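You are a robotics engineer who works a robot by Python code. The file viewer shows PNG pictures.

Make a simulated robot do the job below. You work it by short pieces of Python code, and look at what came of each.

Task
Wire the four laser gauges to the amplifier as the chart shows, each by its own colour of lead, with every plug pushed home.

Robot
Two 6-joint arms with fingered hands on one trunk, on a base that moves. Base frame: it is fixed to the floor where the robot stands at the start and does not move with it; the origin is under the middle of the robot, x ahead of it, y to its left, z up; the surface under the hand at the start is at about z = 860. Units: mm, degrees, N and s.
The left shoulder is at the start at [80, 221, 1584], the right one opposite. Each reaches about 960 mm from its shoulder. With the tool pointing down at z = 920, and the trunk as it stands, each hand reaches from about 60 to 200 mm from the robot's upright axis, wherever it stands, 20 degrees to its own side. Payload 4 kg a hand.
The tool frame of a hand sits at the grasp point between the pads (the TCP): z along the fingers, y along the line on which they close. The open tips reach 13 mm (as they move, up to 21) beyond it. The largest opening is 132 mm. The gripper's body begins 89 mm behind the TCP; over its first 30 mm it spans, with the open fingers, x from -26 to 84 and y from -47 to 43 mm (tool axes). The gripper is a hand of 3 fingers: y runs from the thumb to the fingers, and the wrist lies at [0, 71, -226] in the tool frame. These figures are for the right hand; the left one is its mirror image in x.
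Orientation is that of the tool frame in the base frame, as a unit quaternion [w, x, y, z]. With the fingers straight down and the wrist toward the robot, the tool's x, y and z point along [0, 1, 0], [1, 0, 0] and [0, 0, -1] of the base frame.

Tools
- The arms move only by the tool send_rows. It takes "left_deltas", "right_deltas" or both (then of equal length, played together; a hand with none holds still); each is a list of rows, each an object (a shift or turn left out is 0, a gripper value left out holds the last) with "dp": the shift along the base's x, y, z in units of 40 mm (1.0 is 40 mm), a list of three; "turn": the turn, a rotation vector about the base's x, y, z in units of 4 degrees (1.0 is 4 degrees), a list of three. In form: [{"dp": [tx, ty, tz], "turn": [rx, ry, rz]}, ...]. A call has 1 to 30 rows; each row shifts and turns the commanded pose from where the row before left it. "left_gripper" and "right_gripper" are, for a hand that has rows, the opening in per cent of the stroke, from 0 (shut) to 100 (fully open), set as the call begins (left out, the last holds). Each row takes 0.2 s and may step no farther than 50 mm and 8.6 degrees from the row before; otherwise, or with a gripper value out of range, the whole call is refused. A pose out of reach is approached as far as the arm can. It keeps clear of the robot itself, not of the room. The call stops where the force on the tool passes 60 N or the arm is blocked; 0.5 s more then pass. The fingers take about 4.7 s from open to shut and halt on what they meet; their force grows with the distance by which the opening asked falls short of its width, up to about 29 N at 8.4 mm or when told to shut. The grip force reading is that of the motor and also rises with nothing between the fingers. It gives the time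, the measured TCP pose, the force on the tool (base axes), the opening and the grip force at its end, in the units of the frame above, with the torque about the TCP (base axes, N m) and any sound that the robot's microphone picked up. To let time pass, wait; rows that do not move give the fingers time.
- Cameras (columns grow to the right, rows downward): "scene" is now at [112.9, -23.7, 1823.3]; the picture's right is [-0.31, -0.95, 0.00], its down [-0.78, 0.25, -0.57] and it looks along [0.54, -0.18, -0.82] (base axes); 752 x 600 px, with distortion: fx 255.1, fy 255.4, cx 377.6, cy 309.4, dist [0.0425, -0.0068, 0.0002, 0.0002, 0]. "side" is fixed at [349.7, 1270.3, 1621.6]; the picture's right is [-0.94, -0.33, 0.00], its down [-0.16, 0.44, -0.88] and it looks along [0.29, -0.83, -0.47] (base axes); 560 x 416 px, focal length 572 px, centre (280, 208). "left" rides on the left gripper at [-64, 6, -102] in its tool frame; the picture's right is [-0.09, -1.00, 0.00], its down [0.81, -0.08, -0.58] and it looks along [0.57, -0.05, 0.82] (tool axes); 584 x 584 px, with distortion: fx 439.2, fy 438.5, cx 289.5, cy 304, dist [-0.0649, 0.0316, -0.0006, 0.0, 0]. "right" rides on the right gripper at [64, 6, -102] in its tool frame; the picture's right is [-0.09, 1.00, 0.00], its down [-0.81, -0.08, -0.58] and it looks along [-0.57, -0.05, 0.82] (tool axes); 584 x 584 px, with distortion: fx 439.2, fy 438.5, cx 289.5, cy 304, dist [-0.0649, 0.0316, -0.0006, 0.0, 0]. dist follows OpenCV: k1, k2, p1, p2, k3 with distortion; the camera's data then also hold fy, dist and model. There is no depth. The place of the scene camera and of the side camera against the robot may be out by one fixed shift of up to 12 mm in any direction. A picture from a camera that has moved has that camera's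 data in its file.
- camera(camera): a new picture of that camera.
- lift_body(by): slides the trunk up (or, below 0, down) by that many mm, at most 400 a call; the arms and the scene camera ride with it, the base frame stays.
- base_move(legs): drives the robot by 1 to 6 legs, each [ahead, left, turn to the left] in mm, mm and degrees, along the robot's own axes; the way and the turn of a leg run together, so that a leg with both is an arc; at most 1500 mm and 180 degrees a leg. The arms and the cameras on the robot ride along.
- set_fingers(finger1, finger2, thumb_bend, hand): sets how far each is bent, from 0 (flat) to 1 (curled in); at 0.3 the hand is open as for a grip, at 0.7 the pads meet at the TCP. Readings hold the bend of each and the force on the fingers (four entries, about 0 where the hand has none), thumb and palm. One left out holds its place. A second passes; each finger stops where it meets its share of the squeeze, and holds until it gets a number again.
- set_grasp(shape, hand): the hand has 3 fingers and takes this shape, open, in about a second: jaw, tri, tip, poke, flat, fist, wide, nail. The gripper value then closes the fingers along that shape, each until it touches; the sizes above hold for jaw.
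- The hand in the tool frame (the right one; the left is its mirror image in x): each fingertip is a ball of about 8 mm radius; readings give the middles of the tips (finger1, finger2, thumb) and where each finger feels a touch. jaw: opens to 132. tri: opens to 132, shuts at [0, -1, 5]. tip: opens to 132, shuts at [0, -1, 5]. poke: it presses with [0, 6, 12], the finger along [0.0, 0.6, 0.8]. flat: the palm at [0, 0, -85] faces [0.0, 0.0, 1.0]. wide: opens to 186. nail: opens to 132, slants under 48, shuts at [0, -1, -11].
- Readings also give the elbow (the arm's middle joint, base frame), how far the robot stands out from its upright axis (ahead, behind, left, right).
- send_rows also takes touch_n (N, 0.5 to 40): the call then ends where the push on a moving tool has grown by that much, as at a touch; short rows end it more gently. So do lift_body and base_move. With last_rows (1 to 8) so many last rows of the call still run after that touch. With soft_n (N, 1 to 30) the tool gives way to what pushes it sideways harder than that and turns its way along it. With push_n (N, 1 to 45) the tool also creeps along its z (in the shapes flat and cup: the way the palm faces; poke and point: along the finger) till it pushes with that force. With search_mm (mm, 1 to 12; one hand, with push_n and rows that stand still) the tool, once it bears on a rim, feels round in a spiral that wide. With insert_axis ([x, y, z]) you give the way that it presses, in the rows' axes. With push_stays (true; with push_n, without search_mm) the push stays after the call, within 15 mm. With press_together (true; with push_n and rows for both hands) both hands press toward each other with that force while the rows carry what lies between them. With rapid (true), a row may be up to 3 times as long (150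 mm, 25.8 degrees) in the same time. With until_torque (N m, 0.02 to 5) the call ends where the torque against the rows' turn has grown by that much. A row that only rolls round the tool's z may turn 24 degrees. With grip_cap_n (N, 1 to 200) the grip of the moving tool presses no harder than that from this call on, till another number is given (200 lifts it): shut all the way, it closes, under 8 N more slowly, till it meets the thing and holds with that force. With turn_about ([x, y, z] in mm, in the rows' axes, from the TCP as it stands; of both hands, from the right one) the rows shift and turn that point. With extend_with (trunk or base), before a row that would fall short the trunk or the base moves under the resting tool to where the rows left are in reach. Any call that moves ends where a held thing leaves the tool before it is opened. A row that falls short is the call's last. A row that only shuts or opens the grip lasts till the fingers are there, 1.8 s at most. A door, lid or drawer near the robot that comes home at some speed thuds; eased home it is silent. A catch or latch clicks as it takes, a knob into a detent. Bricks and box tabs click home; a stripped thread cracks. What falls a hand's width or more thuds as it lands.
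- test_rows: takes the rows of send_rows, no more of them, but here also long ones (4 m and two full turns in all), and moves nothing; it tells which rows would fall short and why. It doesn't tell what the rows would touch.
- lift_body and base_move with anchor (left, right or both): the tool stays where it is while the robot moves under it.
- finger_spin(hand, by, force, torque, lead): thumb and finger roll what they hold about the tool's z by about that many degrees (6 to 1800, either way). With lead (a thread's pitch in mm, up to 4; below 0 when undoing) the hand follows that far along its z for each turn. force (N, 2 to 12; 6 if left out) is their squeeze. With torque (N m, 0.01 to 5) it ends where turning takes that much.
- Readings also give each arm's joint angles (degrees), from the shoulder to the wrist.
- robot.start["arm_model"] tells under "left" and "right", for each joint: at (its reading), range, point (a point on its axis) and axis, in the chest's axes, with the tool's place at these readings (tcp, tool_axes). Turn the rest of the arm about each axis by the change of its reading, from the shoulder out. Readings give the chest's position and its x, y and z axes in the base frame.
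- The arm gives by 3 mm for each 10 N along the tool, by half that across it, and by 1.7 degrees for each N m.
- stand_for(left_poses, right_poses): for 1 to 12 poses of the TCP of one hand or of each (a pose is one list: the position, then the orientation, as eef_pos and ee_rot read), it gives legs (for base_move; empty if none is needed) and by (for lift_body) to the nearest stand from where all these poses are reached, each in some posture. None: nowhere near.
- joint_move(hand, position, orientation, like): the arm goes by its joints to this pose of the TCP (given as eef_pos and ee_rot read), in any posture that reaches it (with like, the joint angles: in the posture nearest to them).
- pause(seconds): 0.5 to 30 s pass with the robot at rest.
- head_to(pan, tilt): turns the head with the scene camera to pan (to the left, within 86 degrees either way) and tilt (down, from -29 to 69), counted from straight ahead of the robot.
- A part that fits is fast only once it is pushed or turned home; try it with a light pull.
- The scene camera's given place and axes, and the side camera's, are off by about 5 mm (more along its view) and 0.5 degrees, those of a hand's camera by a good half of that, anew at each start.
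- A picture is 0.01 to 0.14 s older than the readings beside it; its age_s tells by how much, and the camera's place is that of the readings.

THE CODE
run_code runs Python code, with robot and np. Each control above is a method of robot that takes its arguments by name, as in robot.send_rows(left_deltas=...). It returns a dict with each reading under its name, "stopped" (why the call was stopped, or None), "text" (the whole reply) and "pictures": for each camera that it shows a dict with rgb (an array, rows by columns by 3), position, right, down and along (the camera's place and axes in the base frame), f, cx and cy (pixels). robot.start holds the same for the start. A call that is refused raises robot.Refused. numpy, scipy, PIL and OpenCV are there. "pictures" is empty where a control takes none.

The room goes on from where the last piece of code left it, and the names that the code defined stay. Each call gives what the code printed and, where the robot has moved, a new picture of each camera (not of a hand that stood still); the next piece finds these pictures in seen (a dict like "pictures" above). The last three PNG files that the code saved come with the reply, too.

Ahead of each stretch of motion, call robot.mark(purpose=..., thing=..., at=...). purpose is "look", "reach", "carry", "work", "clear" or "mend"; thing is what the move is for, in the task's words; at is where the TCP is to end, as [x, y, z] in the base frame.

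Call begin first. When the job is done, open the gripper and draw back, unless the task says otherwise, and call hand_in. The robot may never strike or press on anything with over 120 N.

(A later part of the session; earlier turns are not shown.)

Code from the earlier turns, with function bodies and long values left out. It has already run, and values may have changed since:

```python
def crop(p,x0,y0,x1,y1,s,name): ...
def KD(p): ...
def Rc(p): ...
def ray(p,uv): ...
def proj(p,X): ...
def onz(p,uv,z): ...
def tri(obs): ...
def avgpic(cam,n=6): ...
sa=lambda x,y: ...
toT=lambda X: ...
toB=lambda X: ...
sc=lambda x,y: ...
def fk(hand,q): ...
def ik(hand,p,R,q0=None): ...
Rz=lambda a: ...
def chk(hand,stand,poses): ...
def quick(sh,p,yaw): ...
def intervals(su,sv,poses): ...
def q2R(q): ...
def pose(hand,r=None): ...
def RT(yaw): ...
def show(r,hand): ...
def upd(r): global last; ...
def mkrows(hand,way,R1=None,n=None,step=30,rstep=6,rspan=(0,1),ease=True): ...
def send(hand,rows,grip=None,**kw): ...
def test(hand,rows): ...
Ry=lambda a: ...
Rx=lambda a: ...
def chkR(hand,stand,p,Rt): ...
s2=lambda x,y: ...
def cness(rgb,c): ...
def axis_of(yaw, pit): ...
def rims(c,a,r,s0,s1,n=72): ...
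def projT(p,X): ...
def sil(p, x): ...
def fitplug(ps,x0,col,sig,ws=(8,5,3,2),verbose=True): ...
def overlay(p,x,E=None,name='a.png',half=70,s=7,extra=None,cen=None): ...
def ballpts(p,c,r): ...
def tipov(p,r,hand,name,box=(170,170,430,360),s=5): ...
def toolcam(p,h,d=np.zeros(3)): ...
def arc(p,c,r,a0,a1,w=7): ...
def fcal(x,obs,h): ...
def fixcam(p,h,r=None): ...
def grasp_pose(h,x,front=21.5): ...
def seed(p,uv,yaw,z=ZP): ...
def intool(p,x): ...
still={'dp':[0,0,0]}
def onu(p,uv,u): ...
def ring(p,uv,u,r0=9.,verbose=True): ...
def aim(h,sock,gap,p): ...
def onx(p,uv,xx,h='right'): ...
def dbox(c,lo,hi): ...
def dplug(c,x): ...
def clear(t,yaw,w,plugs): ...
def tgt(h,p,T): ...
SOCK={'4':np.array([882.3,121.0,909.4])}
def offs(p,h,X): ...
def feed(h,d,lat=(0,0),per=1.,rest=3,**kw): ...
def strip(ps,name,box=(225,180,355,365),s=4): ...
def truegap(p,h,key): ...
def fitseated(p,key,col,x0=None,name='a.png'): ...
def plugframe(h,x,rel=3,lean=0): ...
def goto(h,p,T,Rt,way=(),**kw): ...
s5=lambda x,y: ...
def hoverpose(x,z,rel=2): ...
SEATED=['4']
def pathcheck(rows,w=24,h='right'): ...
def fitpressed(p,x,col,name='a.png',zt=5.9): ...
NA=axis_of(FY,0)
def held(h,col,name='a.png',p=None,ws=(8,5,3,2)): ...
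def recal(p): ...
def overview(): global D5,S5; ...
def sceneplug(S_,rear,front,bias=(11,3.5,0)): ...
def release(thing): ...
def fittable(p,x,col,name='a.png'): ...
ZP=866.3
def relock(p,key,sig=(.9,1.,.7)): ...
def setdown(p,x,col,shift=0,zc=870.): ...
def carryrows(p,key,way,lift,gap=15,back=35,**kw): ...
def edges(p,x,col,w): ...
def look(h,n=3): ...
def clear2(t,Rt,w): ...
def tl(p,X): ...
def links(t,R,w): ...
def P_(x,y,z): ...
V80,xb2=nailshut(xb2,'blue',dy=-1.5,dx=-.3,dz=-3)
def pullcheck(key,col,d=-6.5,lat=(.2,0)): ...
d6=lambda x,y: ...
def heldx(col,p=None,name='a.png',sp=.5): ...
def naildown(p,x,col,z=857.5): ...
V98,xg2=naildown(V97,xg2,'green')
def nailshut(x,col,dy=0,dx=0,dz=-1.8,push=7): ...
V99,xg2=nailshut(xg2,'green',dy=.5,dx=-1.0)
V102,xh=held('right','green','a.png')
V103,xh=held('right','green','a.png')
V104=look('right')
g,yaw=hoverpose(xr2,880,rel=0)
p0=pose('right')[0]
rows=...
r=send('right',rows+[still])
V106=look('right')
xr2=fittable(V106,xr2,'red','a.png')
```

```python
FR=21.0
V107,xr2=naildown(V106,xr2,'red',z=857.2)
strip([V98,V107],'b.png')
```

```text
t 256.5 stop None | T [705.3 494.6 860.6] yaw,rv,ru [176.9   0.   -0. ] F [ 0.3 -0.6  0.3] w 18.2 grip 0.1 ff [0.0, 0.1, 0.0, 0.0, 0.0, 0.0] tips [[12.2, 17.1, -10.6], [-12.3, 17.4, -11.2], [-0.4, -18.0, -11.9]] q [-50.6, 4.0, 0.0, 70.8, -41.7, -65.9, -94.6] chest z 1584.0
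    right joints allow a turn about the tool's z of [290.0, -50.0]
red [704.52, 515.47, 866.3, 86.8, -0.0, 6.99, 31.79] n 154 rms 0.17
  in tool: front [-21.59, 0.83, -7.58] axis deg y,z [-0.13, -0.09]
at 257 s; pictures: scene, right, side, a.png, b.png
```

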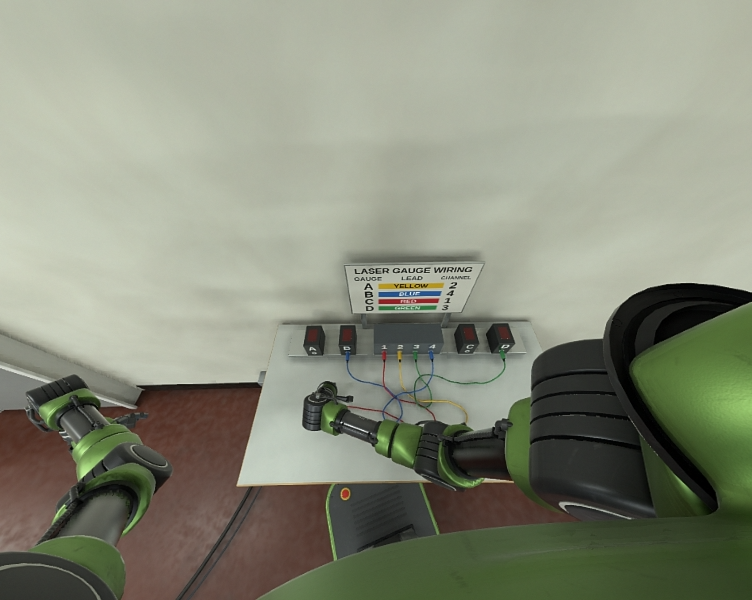

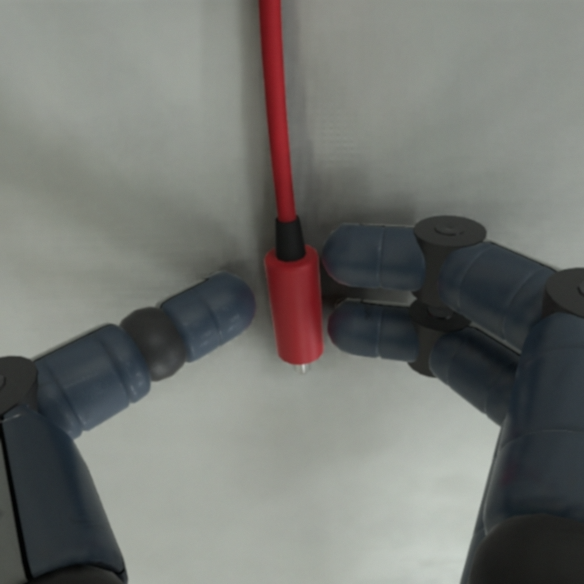

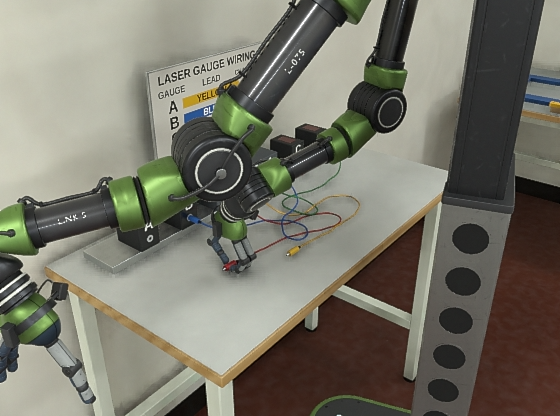

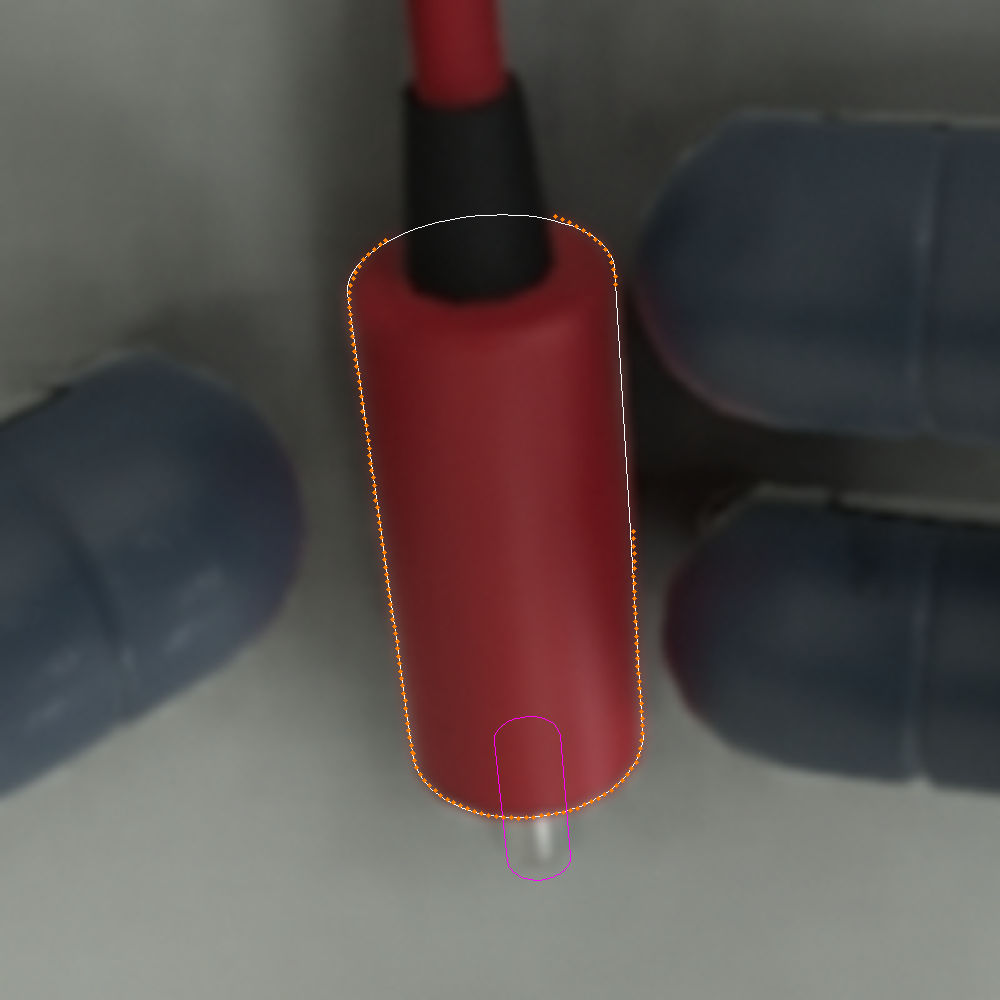

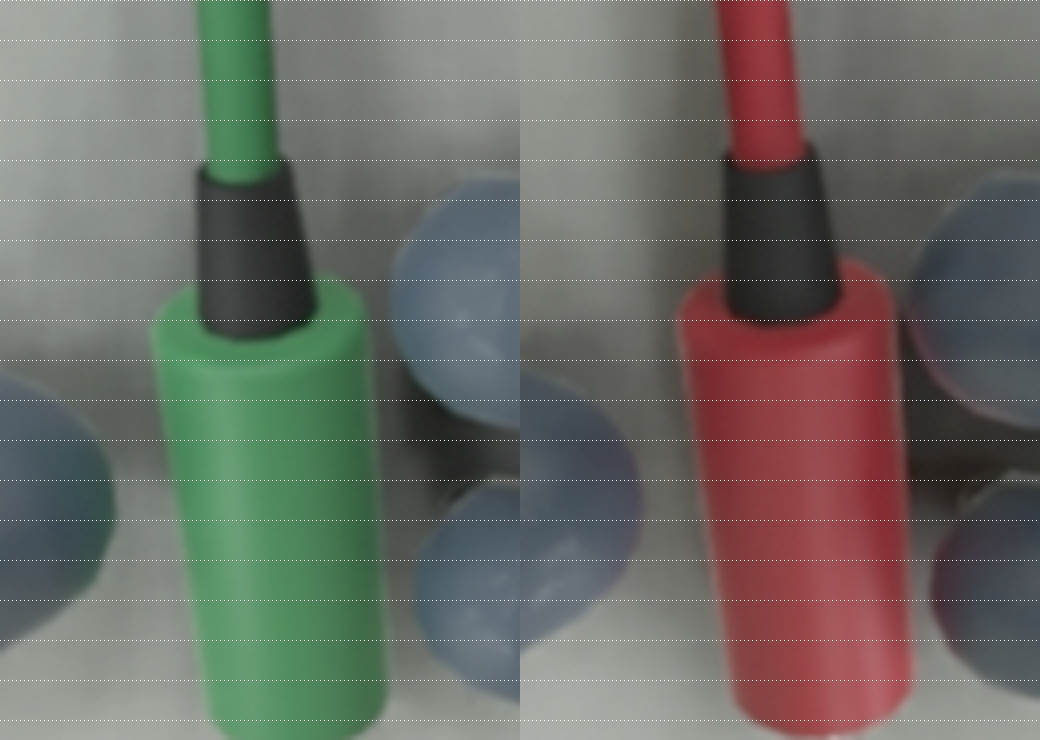

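```python
V108,xr2=nailshut(xr2,'red',dy=.9,dx=.4,dz=-2.8)
strip([V80,V99,V108],'b.png')
t,R=aim('right',SOCK['C'],16,V108);p0=pose('right')[0];t=t+[0,0,1.8]
rows=mkrows('right',[p0+[0,0,48],toB([725,400,935]),toB([735,150,940]),toB([775,-8,922]),t-toB(30*NA)+[0,0,3],t],R,rspan=(.04,.78),rstep=8,n=27)
print(toT(t),max(np.linalg.norm(r_['turn'])*4 for r_ in rows),max(np.linalg.norm(r_['dp'])*40 for r_ in rows));pathcheck(rows,11);test('right',rows+[{'dp':(toB(22*NA)/40).tolist()}])
```

```text
t 257.1 stop None | T [704.1 494.7 857.8] yaw,rv,ru [177.   -0.1   0.1] F [1.5 0.9 2.7] w 18.6 grip 0.1 ff [0.0, 0.0, 0.0, 0.0, 2.6, 0.0] tips [[12.2, 17.1, -10.6], [-12.3, 17.4, -11.2], [-0.4, -18.0, -11.9]] q [-50.8, 4.1, 0.0, 70.5, -41.8, -65.7, -94.3] chest z 1584.1
    right_touch [None, None, [1.3, -16.1, -2.3]]
    right joints allow a turn about the tool's z of [290.0, -50.0]
t 258.9 stop None | T [704.6 494.1 857.5] yaw,rv,ru [176.8  -0.3   0.2] F [ 0.3 -2.5  7.6] w 10.8 grip 8.4 ff [4.2, 3.8, 0.0, 0.0, 12.1, 0.0] tips [[12.2, 13.8, -10.6], [-12.0, 12.7, -11.3], [0.2, -13.5, -12.4]] q [-50.7, 4.1, 0.0, 70.1, -42.0, -65.6, -94.0] chest z 1583.1
    left_mean force [0.1, 0.45, -0.39]
    right_mean force [0.54, -2.02, 7.27]
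    right_touch [[10.8, 6.9, -9.8], [-11.9, 6.6, -10.2], [0.6, -8.1, -9.8]]
    right joints allow a turn about the tool's z of [290.0, -50.0]
red [706.06, 515.6, 866.3, 86.91, -0.0, 6.92, 31.82] n 80 rms 0.18
  in tool: front [-21.64, -0.71, -9.85] axis deg y,z [0.06, 0.11]
[843.7 -17.6 901.4] 6.597141865653001 34.41479007183449
clear boxes [119 119 119 118 115 112 109 109 104 104 107 109 113 116 119 120 119 110  99  92  85  69  51  36  25  18  15] 
 plugs [ 99  99 101 102 100  98 100 108 110 101 100 101 104 103 106 103  94  86  83  87  94  94  88  80  76  75  74]
every row is in reach
right fingertips at the last pose, as now bent (base frame): [[810.0, -269.0, 909.0], [832.0, -277.0, 909.0], [813.0, -297.0, 911.0]]
at 259 s; pictures: scene, right, side, a.png, b.png
```

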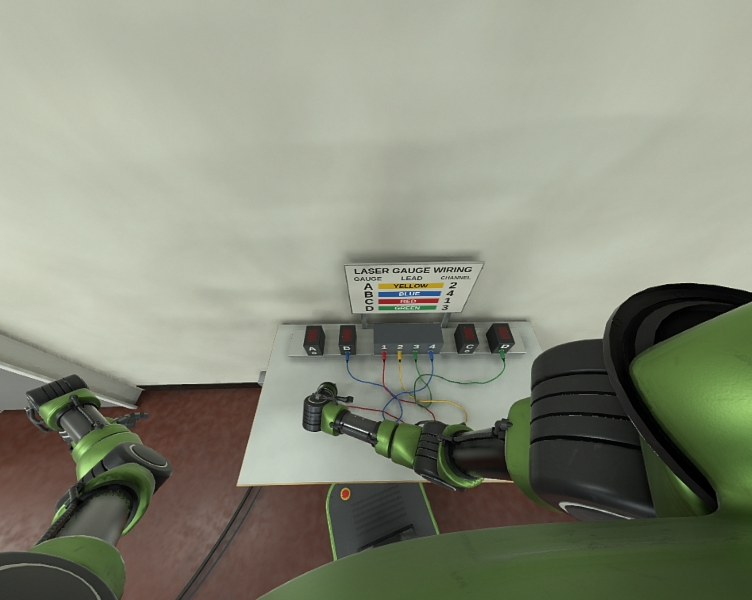

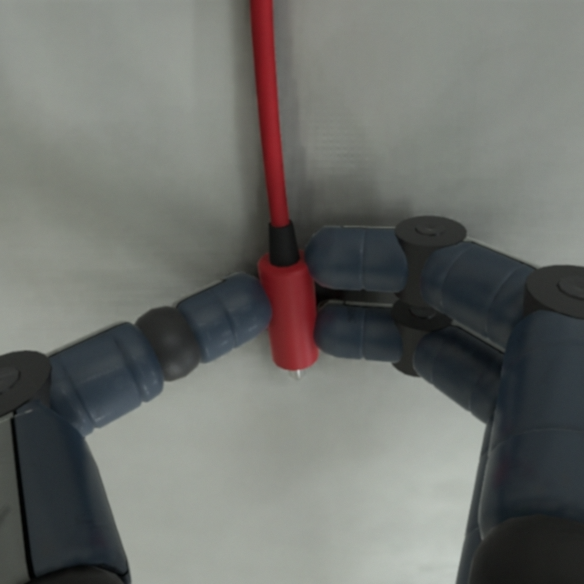

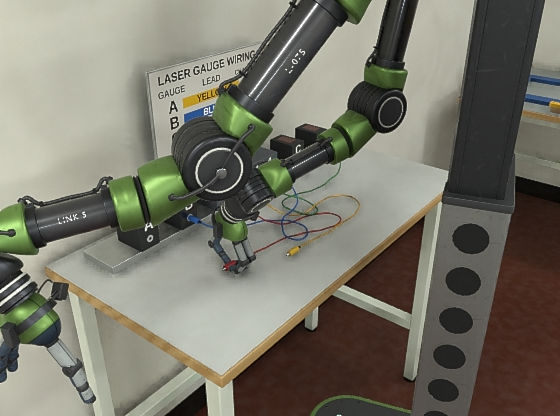

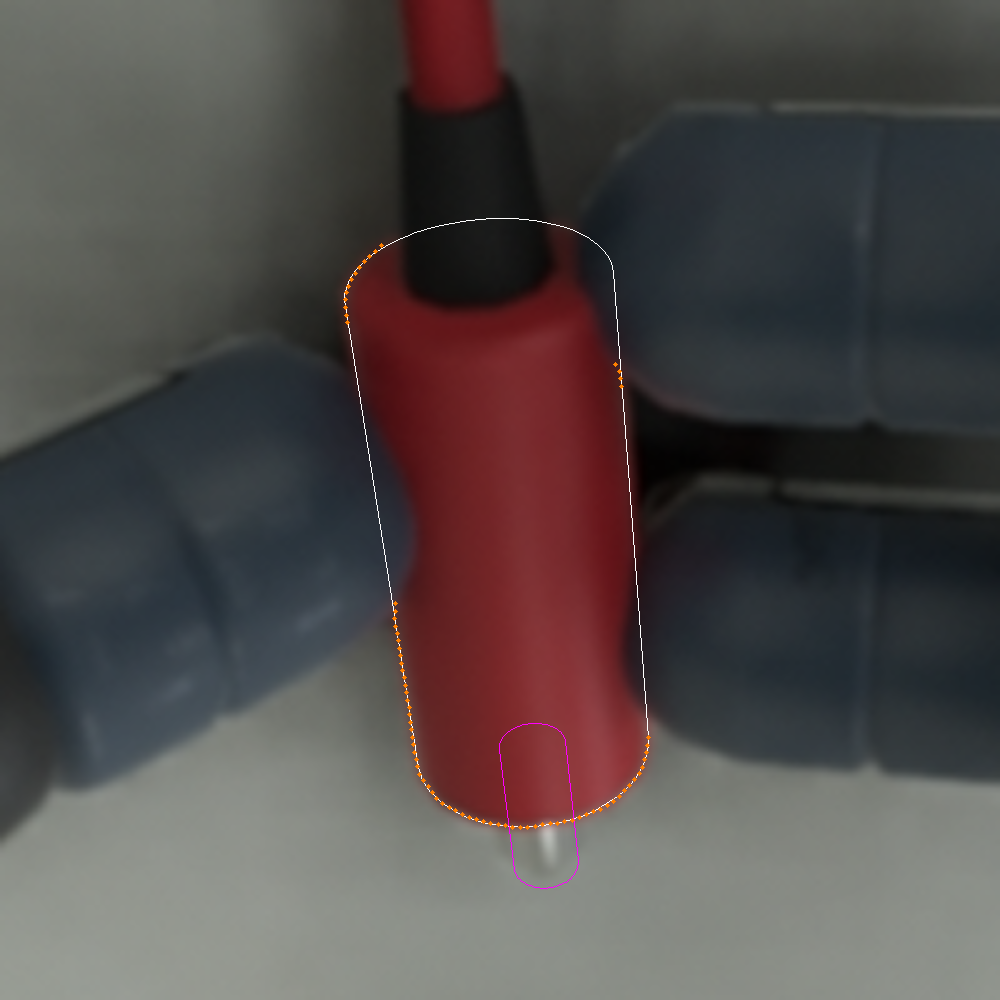

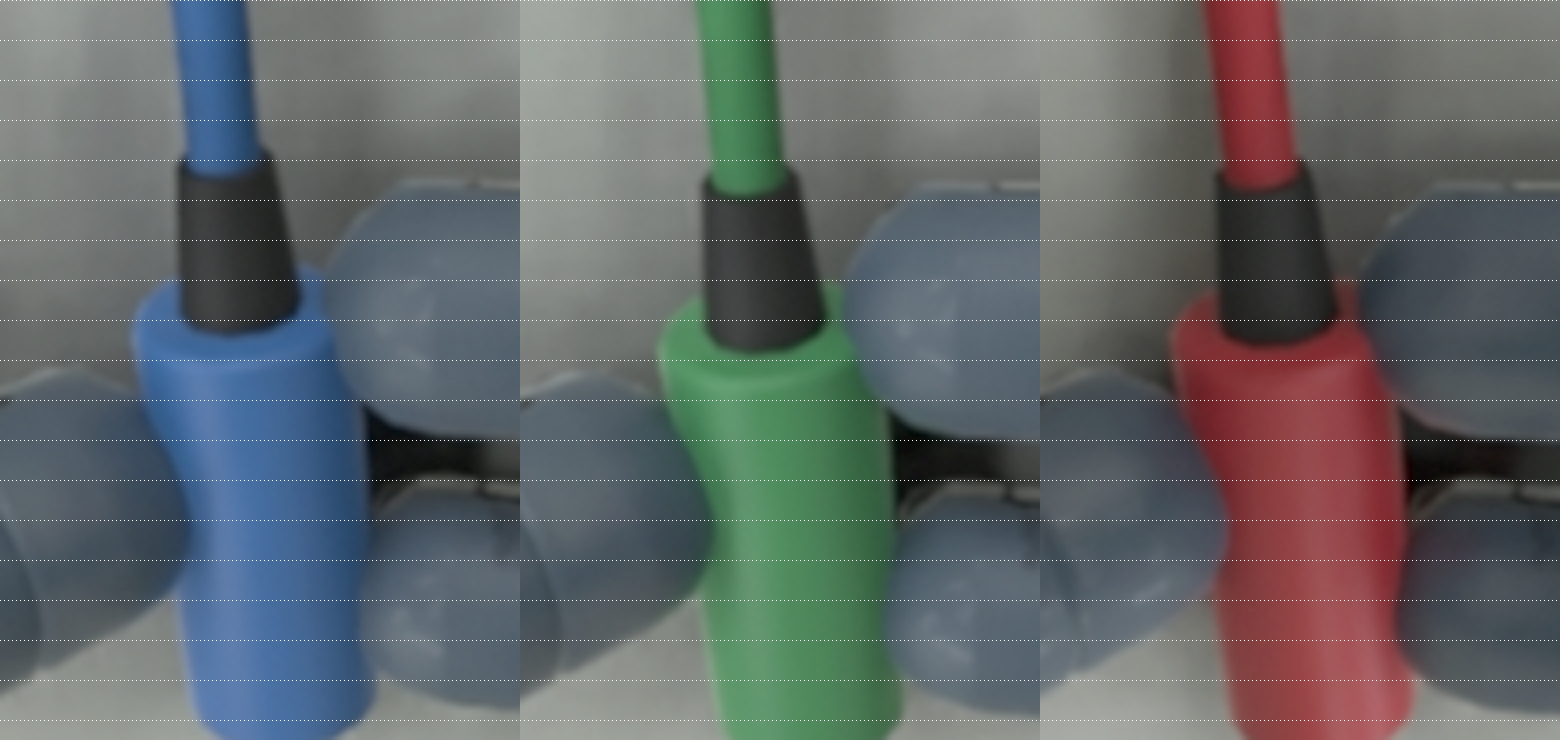

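```python
robot.mark(purpose='carry',thing='red plug',at=t.tolist())
r=send('right',rows+[still],grip_cap_n=12)
V109,xh=held('right','red','c.png');XC=relock(V109,'C');g,d=offs(V109,'right',XC)
overview()
```

```text
t 264.6 stop None | T [844.1 -18.6 899.8] yaw,rv,ru [88.8  0.1 -0. ] F [-0.5 -0.5 -1. ] w 10.1 grip 12.0 ff [4.8, 4.4, 0.1, 0.0, 9.2, 0.0] tips [[11.9, 12.1, -11.2], [-12.8, 11.9, -11.6], [0.2, -13.5, -12.4]] q [30.9, -0.6, 0.0, 83.0, -40.3, -76.2, -94.8] chest z 1583.6
    right_touch [[9.4, 6.5, -9.8], [-10.6, 6.6, -10.0], [-0.1, -7.0, -10.7]]
    right joints allow a turn about the tool's z of [80.0, -60.0]
red [864.41, -19.68, 908.27, -2.0, -0.34, 6.8, 31.89] n 91 rms 0.24
  in tool: front [-21.41, -0.94, -9.85] axis deg y,z [-0.74, 0.08]
ring [880.86, -18.23, 908.23] r 9.121 n 55 med 0.05
  socket here [880.89, -18.23, 908.2]
  gap 16.45  pin off v -1.87 z 0.02
at 265 s; pictures: scene, right, side, c.png, a.png, b.png
```

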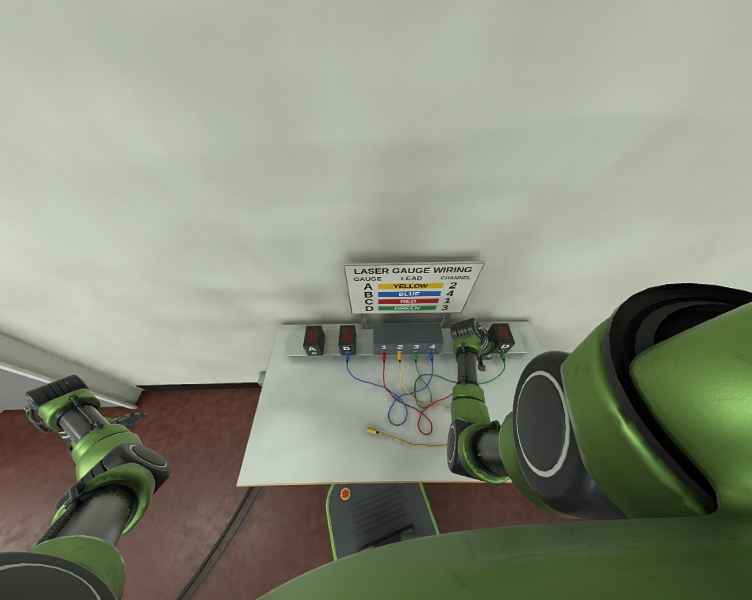

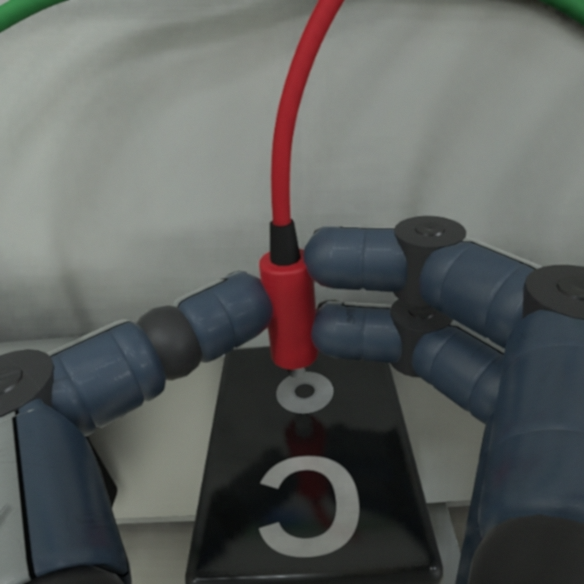

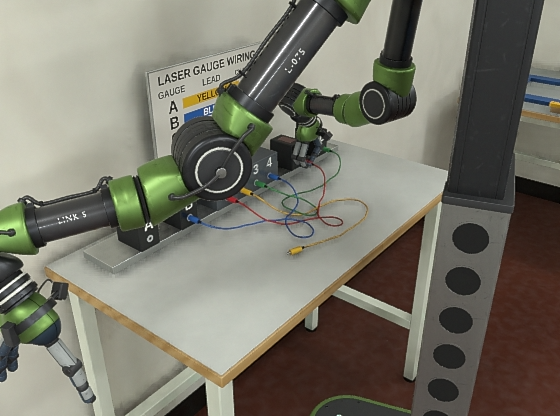

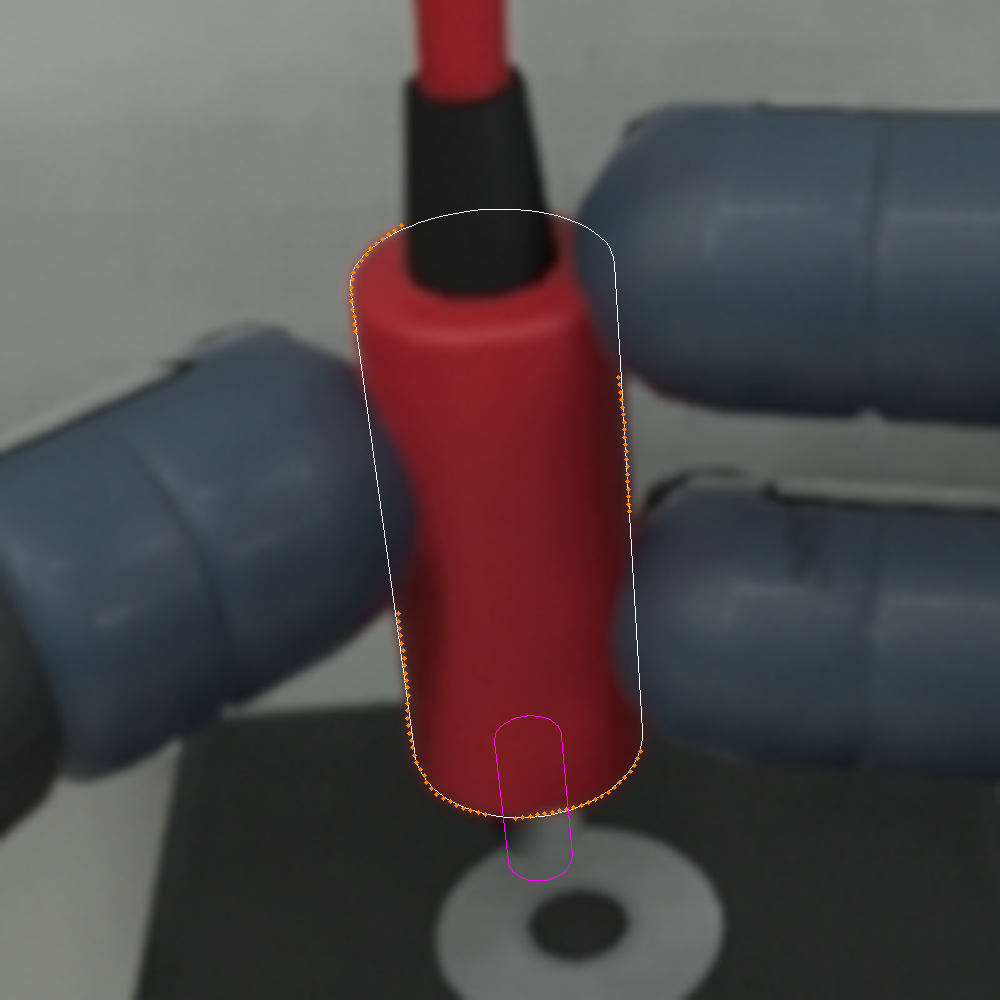

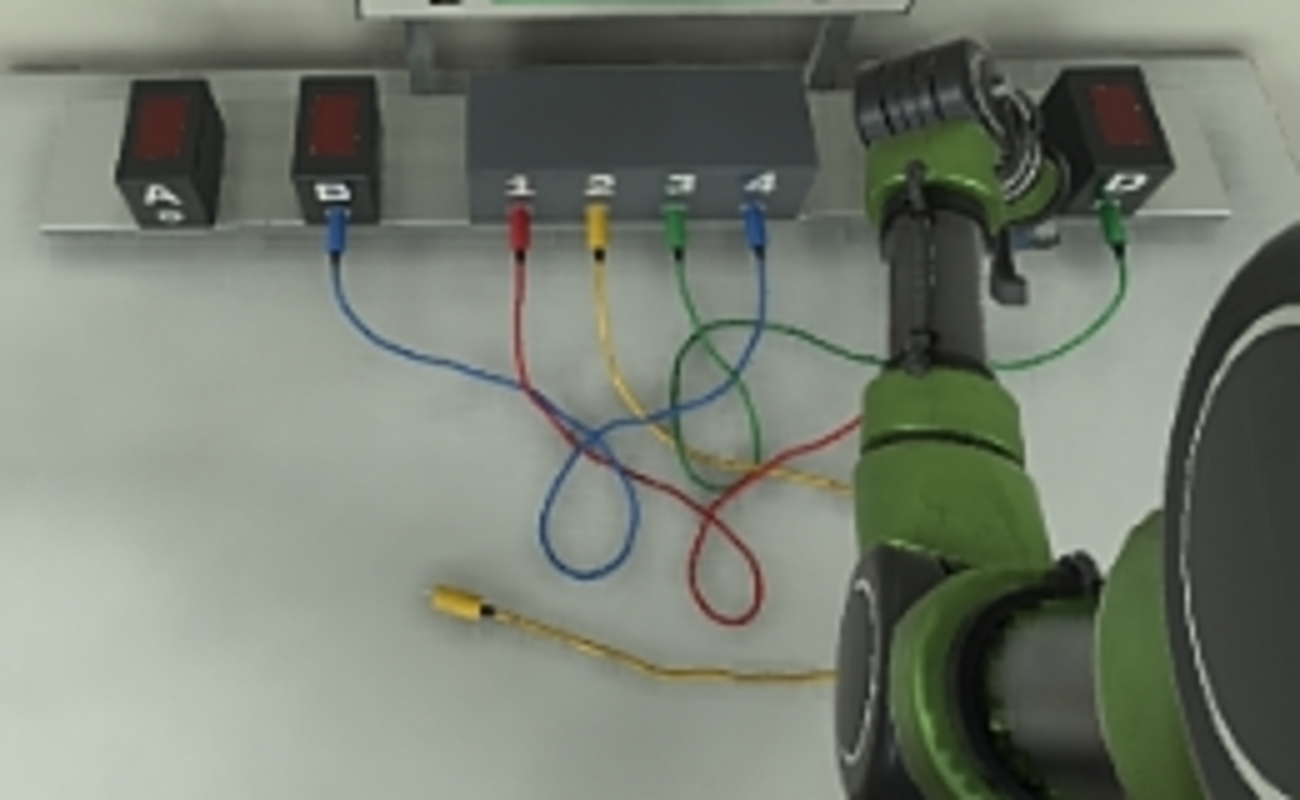

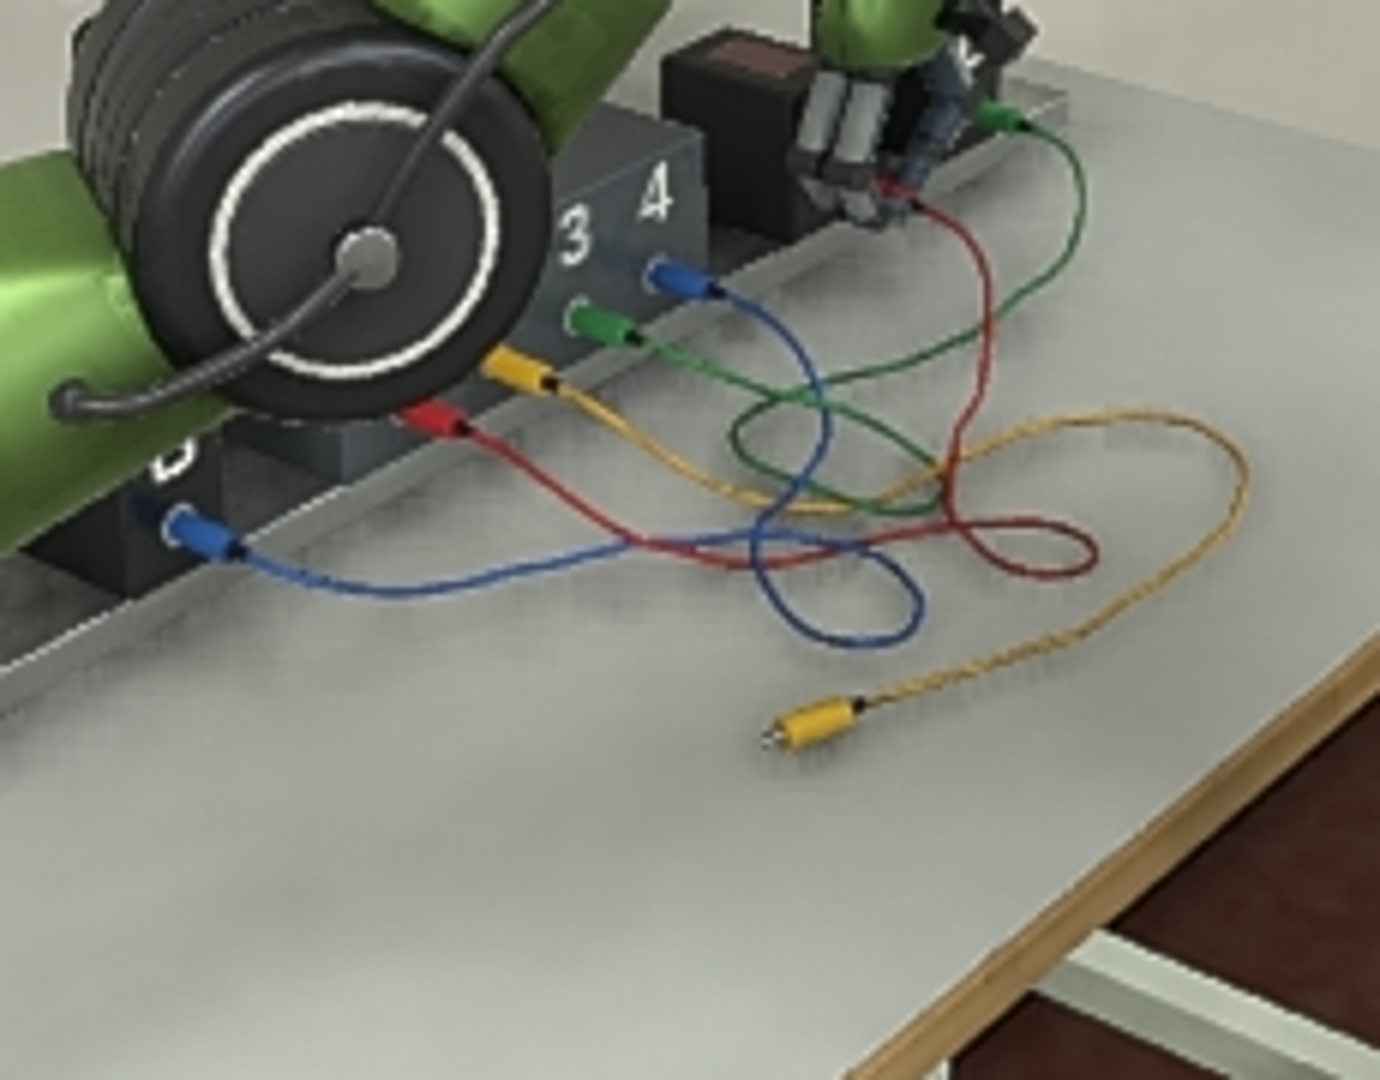

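```python
robot.mark(purpose='work',thing='red plug into gauge C',at=(pose('right')[0]+toB(16.4*NA)).tolist())
r=feed('right',5.3,lat=(2.0,-1.3),per=1.8,rest=1)
V110,xh=held('right','red','a.png');XC=relock(V110,'C');g,d=offs(V110,'right',XC)
```

```text
t 266.2 stop None | T [849.2 -16.5 897.8] yaw,rv,ru [88.8  0.1 -0. ] F [ 0.1 -0.7 -0.3] w 10.1 grip 12.0 ff [4.8, 4.4, 0.0, 0.0, 9.2, 0.0] tips [[11.9, 12.1, -11.2], [-12.8, 11.9, -11.6], [0.2, -13.5, -12.4]] q [30.4, -0.1, 0.0, 82.3, -40.4, -76.3, -94.3] chest z 1583.6
    right_touch [[9.8, 7.6, -10.3], [-10.0, 6.5, -9.0], [0.3, -6.8, -11.1]]
    right joints allow a turn about the tool's z of [80.0, -60.0]
red [868.93, -17.36, 907.08, -1.98, -0.28, 6.81, 31.82] n 94 rms 0.27
  in tool: front [-21.31, -0.96, -9.85] axis deg y,z [-0.77, 0.04]
ring [880.86, -18.21, 908.47] r 9.063 n 57 med 0.054
  socket here [881.18, -18.24, 908.15]
  gap 12.26  pin off v 0.53 z -1.11
at 266 s; pictures: scene, right, side, a.png
```

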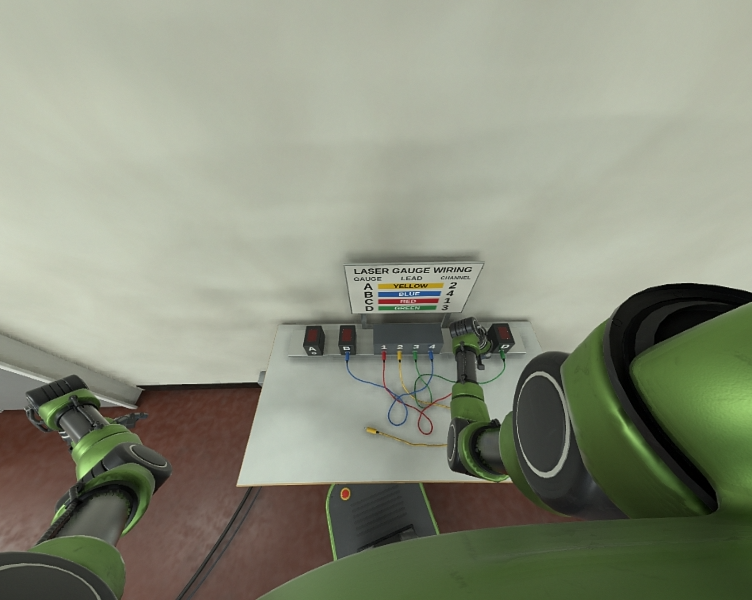

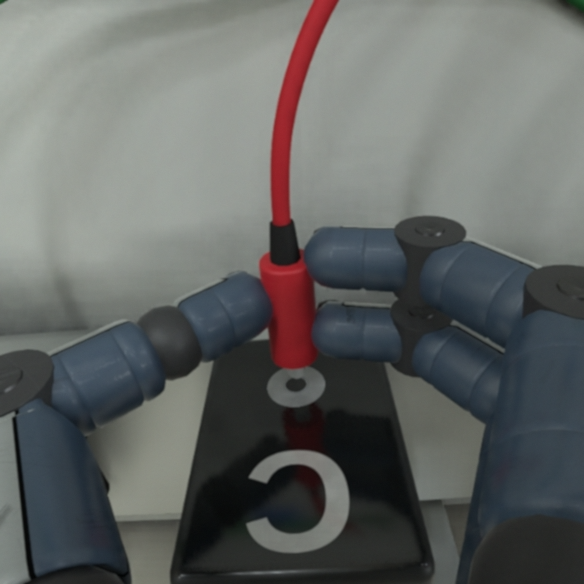

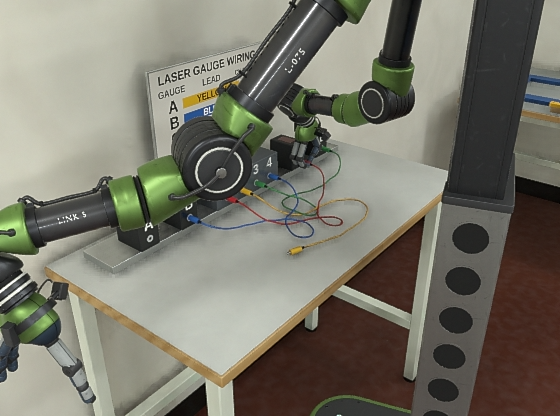

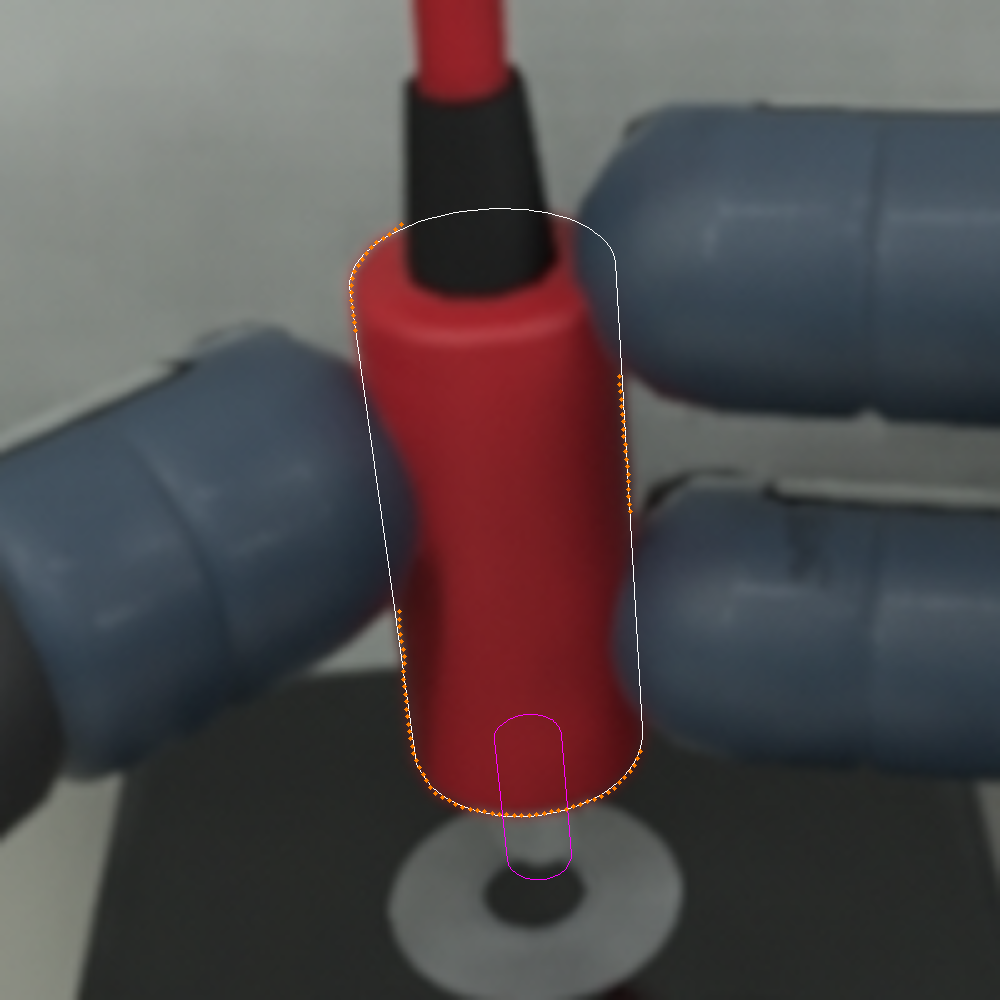

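```python
r=feed('right',10,lat=(-.35,-.1),per=1.25,rest=2)
V111,xh=held('right','red','a.png');XC=relock(V111,'C');g,d=offs(V111,'right',XC);truegap(V111,'right','C')
strip([V108,V110,V111],'b.png')
```

```text
t 268.2 stop None | T [855.  -16.7 897.1] yaw,rv,ru [88.8  0.1 -0.1] F [-4.2  0.1  0.5] w 9.0 grip 12.3 ff [5.4, 4.8, 0.0, 0.1, 9.7, 0.0] tips [[11.9, 12.1, -11.2], [-11.5, 11.5, -11.7], [0.3, -13.2, -11.1]] q [30.2, 1.4, 0.0, 80.4, -40.5, -76.2, -93.9] chest z 1583.4
    left_mean force [-0.01, 0.3, -0.24]
    right_mean force [-4.42, 1.98, 0.64]
    right_touch [[10.8, 6.0, -10.0], [-12.0, 6.3, -11.2], [-0.4, -8.1, -9.9]]
    right joints allow a turn about the tool's z of [90.0, -60.0]
  mean F (bench) [-4.82, 0.52, 0.64]
red [875.9, -18.47, 906.63, -1.82, -0.18, 6.8, 31.94] n 95 rms 0.27
  in tool: front [-20.76, -1.43, -9.85] axis deg y,z [-0.57, -0.0]
ring [880.86, -18.41, 908.53] r 9.113 n 40 med 0.049
  socket here [881.04, -18.43, 908.34]
  gap 5.14  pin off v -0.25 z -1.73
  gap along axis 6.77 (ring r 9.11)
at 268 s; pictures: scene, right, side, a.png, b.png
```

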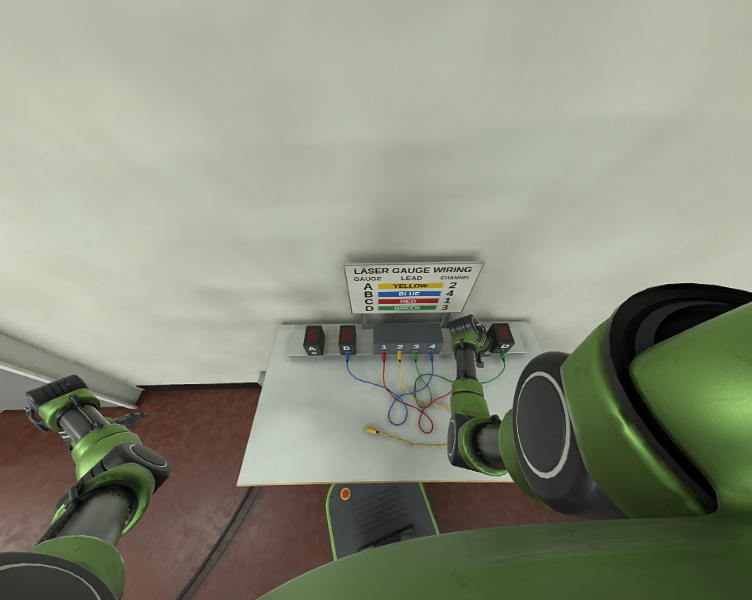

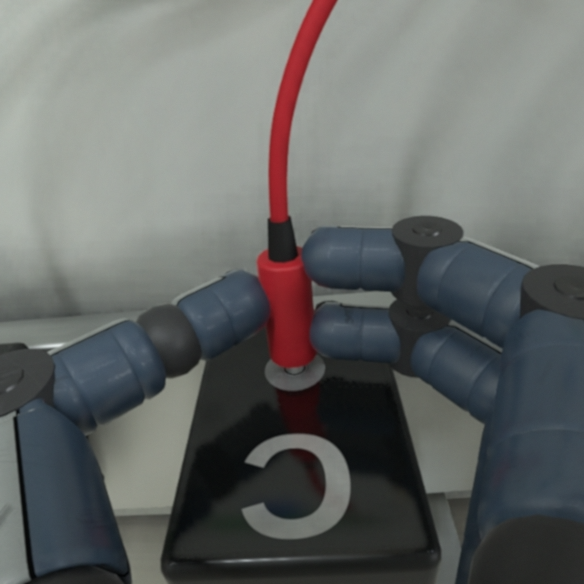

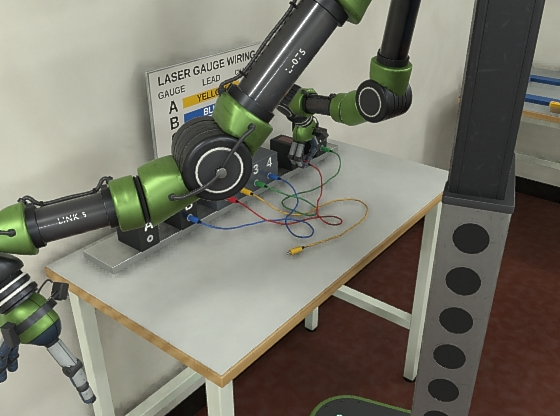

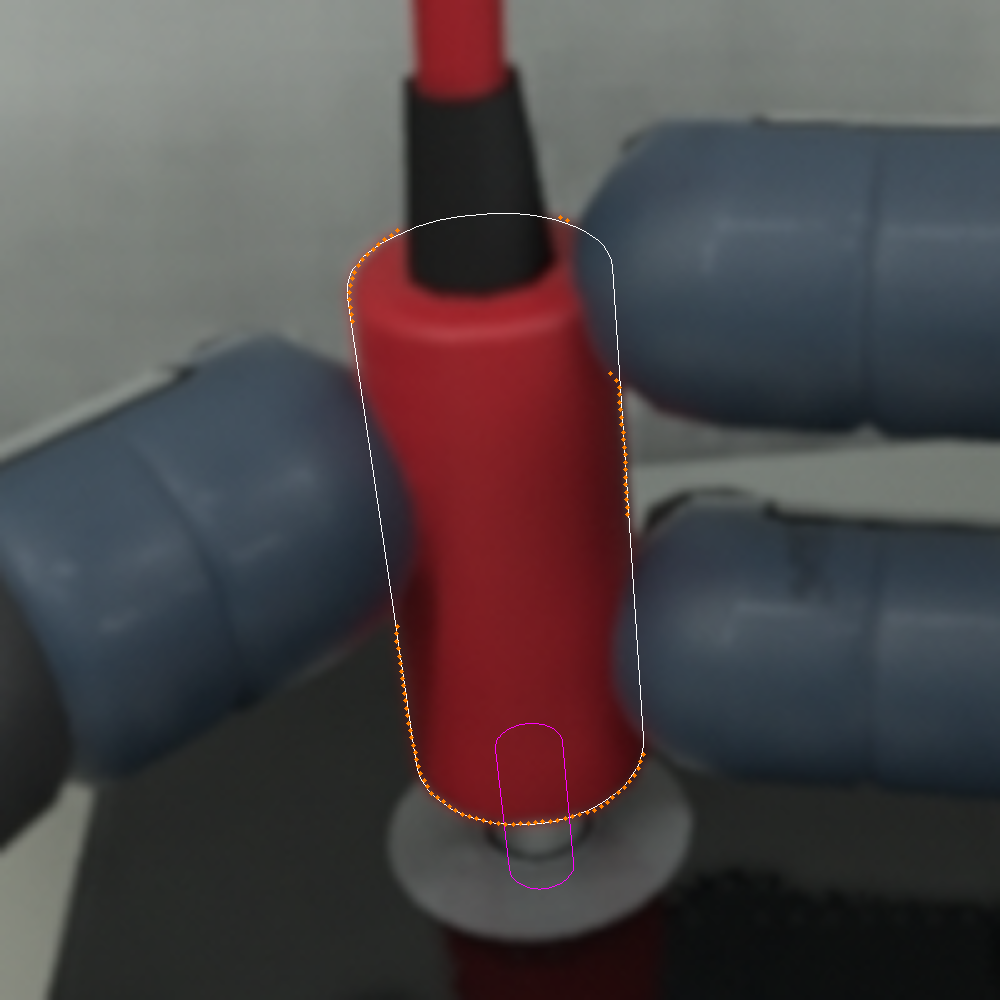

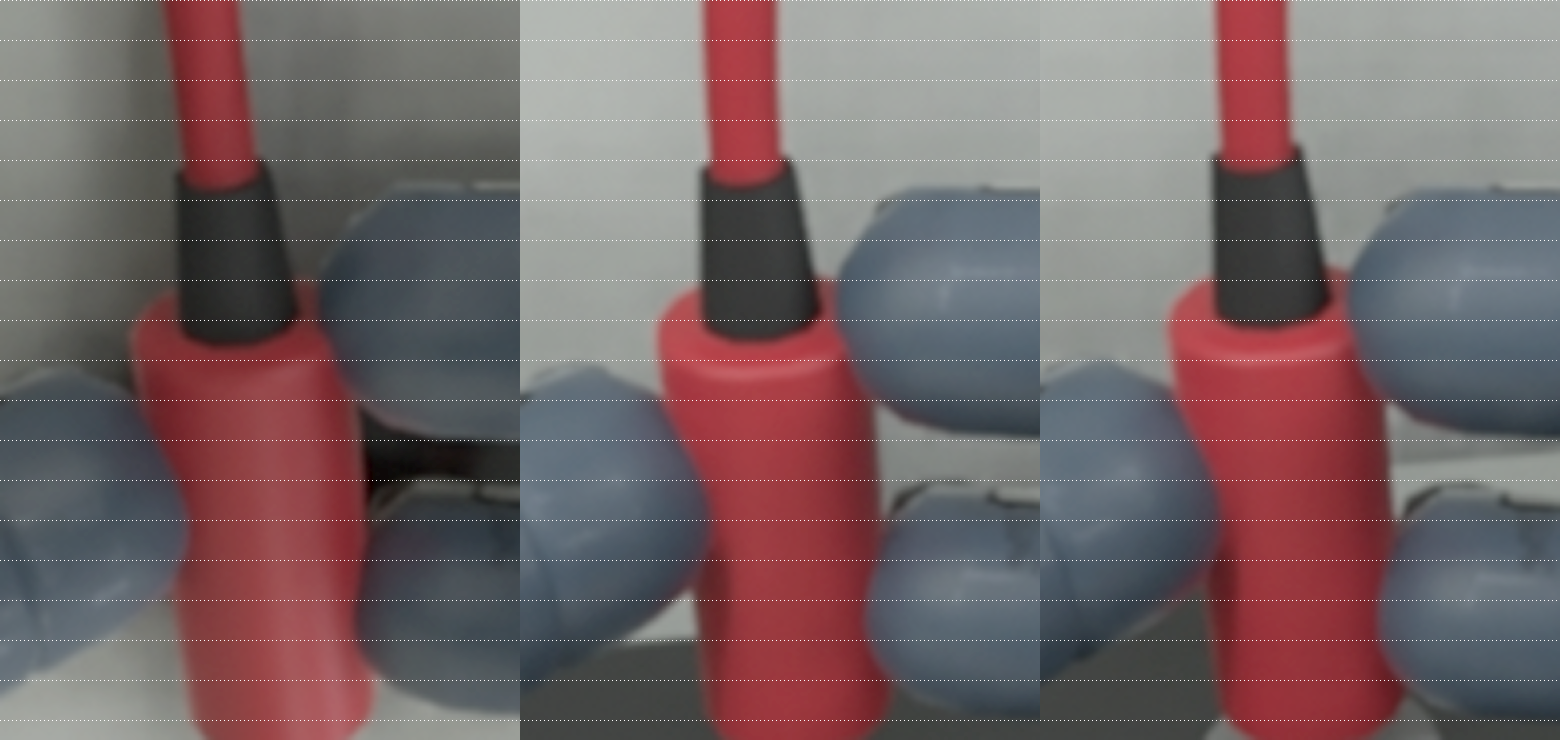

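```python
r=feed('right',3,lat=(0,.1),per=1.5,rest=0,grip_cap_n=15)
if r['right_width']>8 and r['stopped'] is None:
    r=feed('right',6,lat=(0,.1),per=1.5,rest=2,grip_cap_n=18)
V112=look('right');xs,XC=fitseated(V112,'C','red')
strip([V110,V111,V112],'b.png')
if 'snap' in str(r.get('heard')): V113=pullcheck('C','red',d=-6.8,lat=(0,-.2))
```

```text
t 268.9 stop None | T [857.2 -16.6 896.4] yaw,rv,ru [88.8  0.2 -0. ] F [-9.5  0.6  0.5] w 9.2 grip 14.9 ff [7.3, 6.5, 0.0, 0.1, 13.6, 0.1] tips [[11.9, 12.1, -11.2], [-11.5, 11.5, -11.7], [-0.2, -12.5, -12.7]] q [30.1, 1.9, 0.0, 79.7, -40.5, -76.2, -93.7] chest z 1583.4
    right_touch [[11.4, 6.7, -9.8], [-11.2, 6.1, -10.9], [0.0, -7.4, -10.7]]
    right joints allow a turn about the tool's z of [90.0, -60.0]
t 270.2 stop None | T [861.4 -16.8 896.5] yaw,rv,ru [88.7  0.2 -0. ] F [-10.9  -0.1   1.5] w 9.2 grip 17.4 ff [8.4, 7.6, 0.1, 0.0, 16.7, 0.0] tips [[11.9, 12.1, -11.2], [-11.5, 11.5, -11.7], [-0.2, -12.5, -12.7]] q [29.9, 2.7, 0.0, 78.7, -40.6, -76.2, -93.4] chest z 1582.8
    left_mean force [0.14, -0.48, -0.3]
    right_mean force [-11.02, 3.34, 1.56]
    right_touch [[10.9, 6.4, -10.1], [-10.6, 5.9, -10.7], [0.0, -7.5, -11.2]]
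    right joints allow a turn about the tool's z of [90.0, -60.0]
    heard snap
  mean F (bench) [-11.51, -0.23, 1.56]
ring [880.86, -18.36, 907.53] r 9.29 n 33 med 0.05
  socket here [880.11, -18.28, 908.39]
  seated: gap 0.14 yaw -2.3 pitch -0.1 dv -0.04 r 6.61 L 31.65 n 95
  in tool: front [-18.7, -1.22, -12.38] axis deg y,z [-0.97, -0.2]
t 271.5 stop None | T [860.8 -16.9 896.3] yaw,rv,ru [88.8  0.1 -0. ] F [2.  1.2 0.6] w 9.2 grip 17.9 ff [8.3, 7.8, 0.0, 0.0, 15.1, 0.0] tips [[11.9, 12.1, -11.2], [-11.5, 11.5, -11.7], [-0.2, -12.5, -12.7]] q [30.1, 2.0, 0.0, 79.7, -40.5, -76.1, -93.7] chest z 1583.8
    left_mean force [0.14, -0.1, 0.43]
    right_mean force [0.43, 0.31, 0.66]
    right_touch [[9.7, 6.8, -10.6], [-11.8, 6.3, -10.9], [-0.4, -6.9, -11.4]]
    right joints allow a turn about the tool's z of [90.0, -60.0]
  mean F (bench) [0.31, 0.43, 0.66]
ring [880.86, -18.56, 907.63] r 9.215 n 34 med 0.047
  socket here [880.36, -18.5, 908.2]
  seated: gap 0.15 yaw -2.3 pitch -1.1 dv -0.03 r 6.59 L 31.65 n 92
  in tool: front [-19.45, -1.14, -12.23] axis deg y,z [-1.01, 0.98]
at 271 s; pictures: scene, right, side, a.png, b.png, c.png
```

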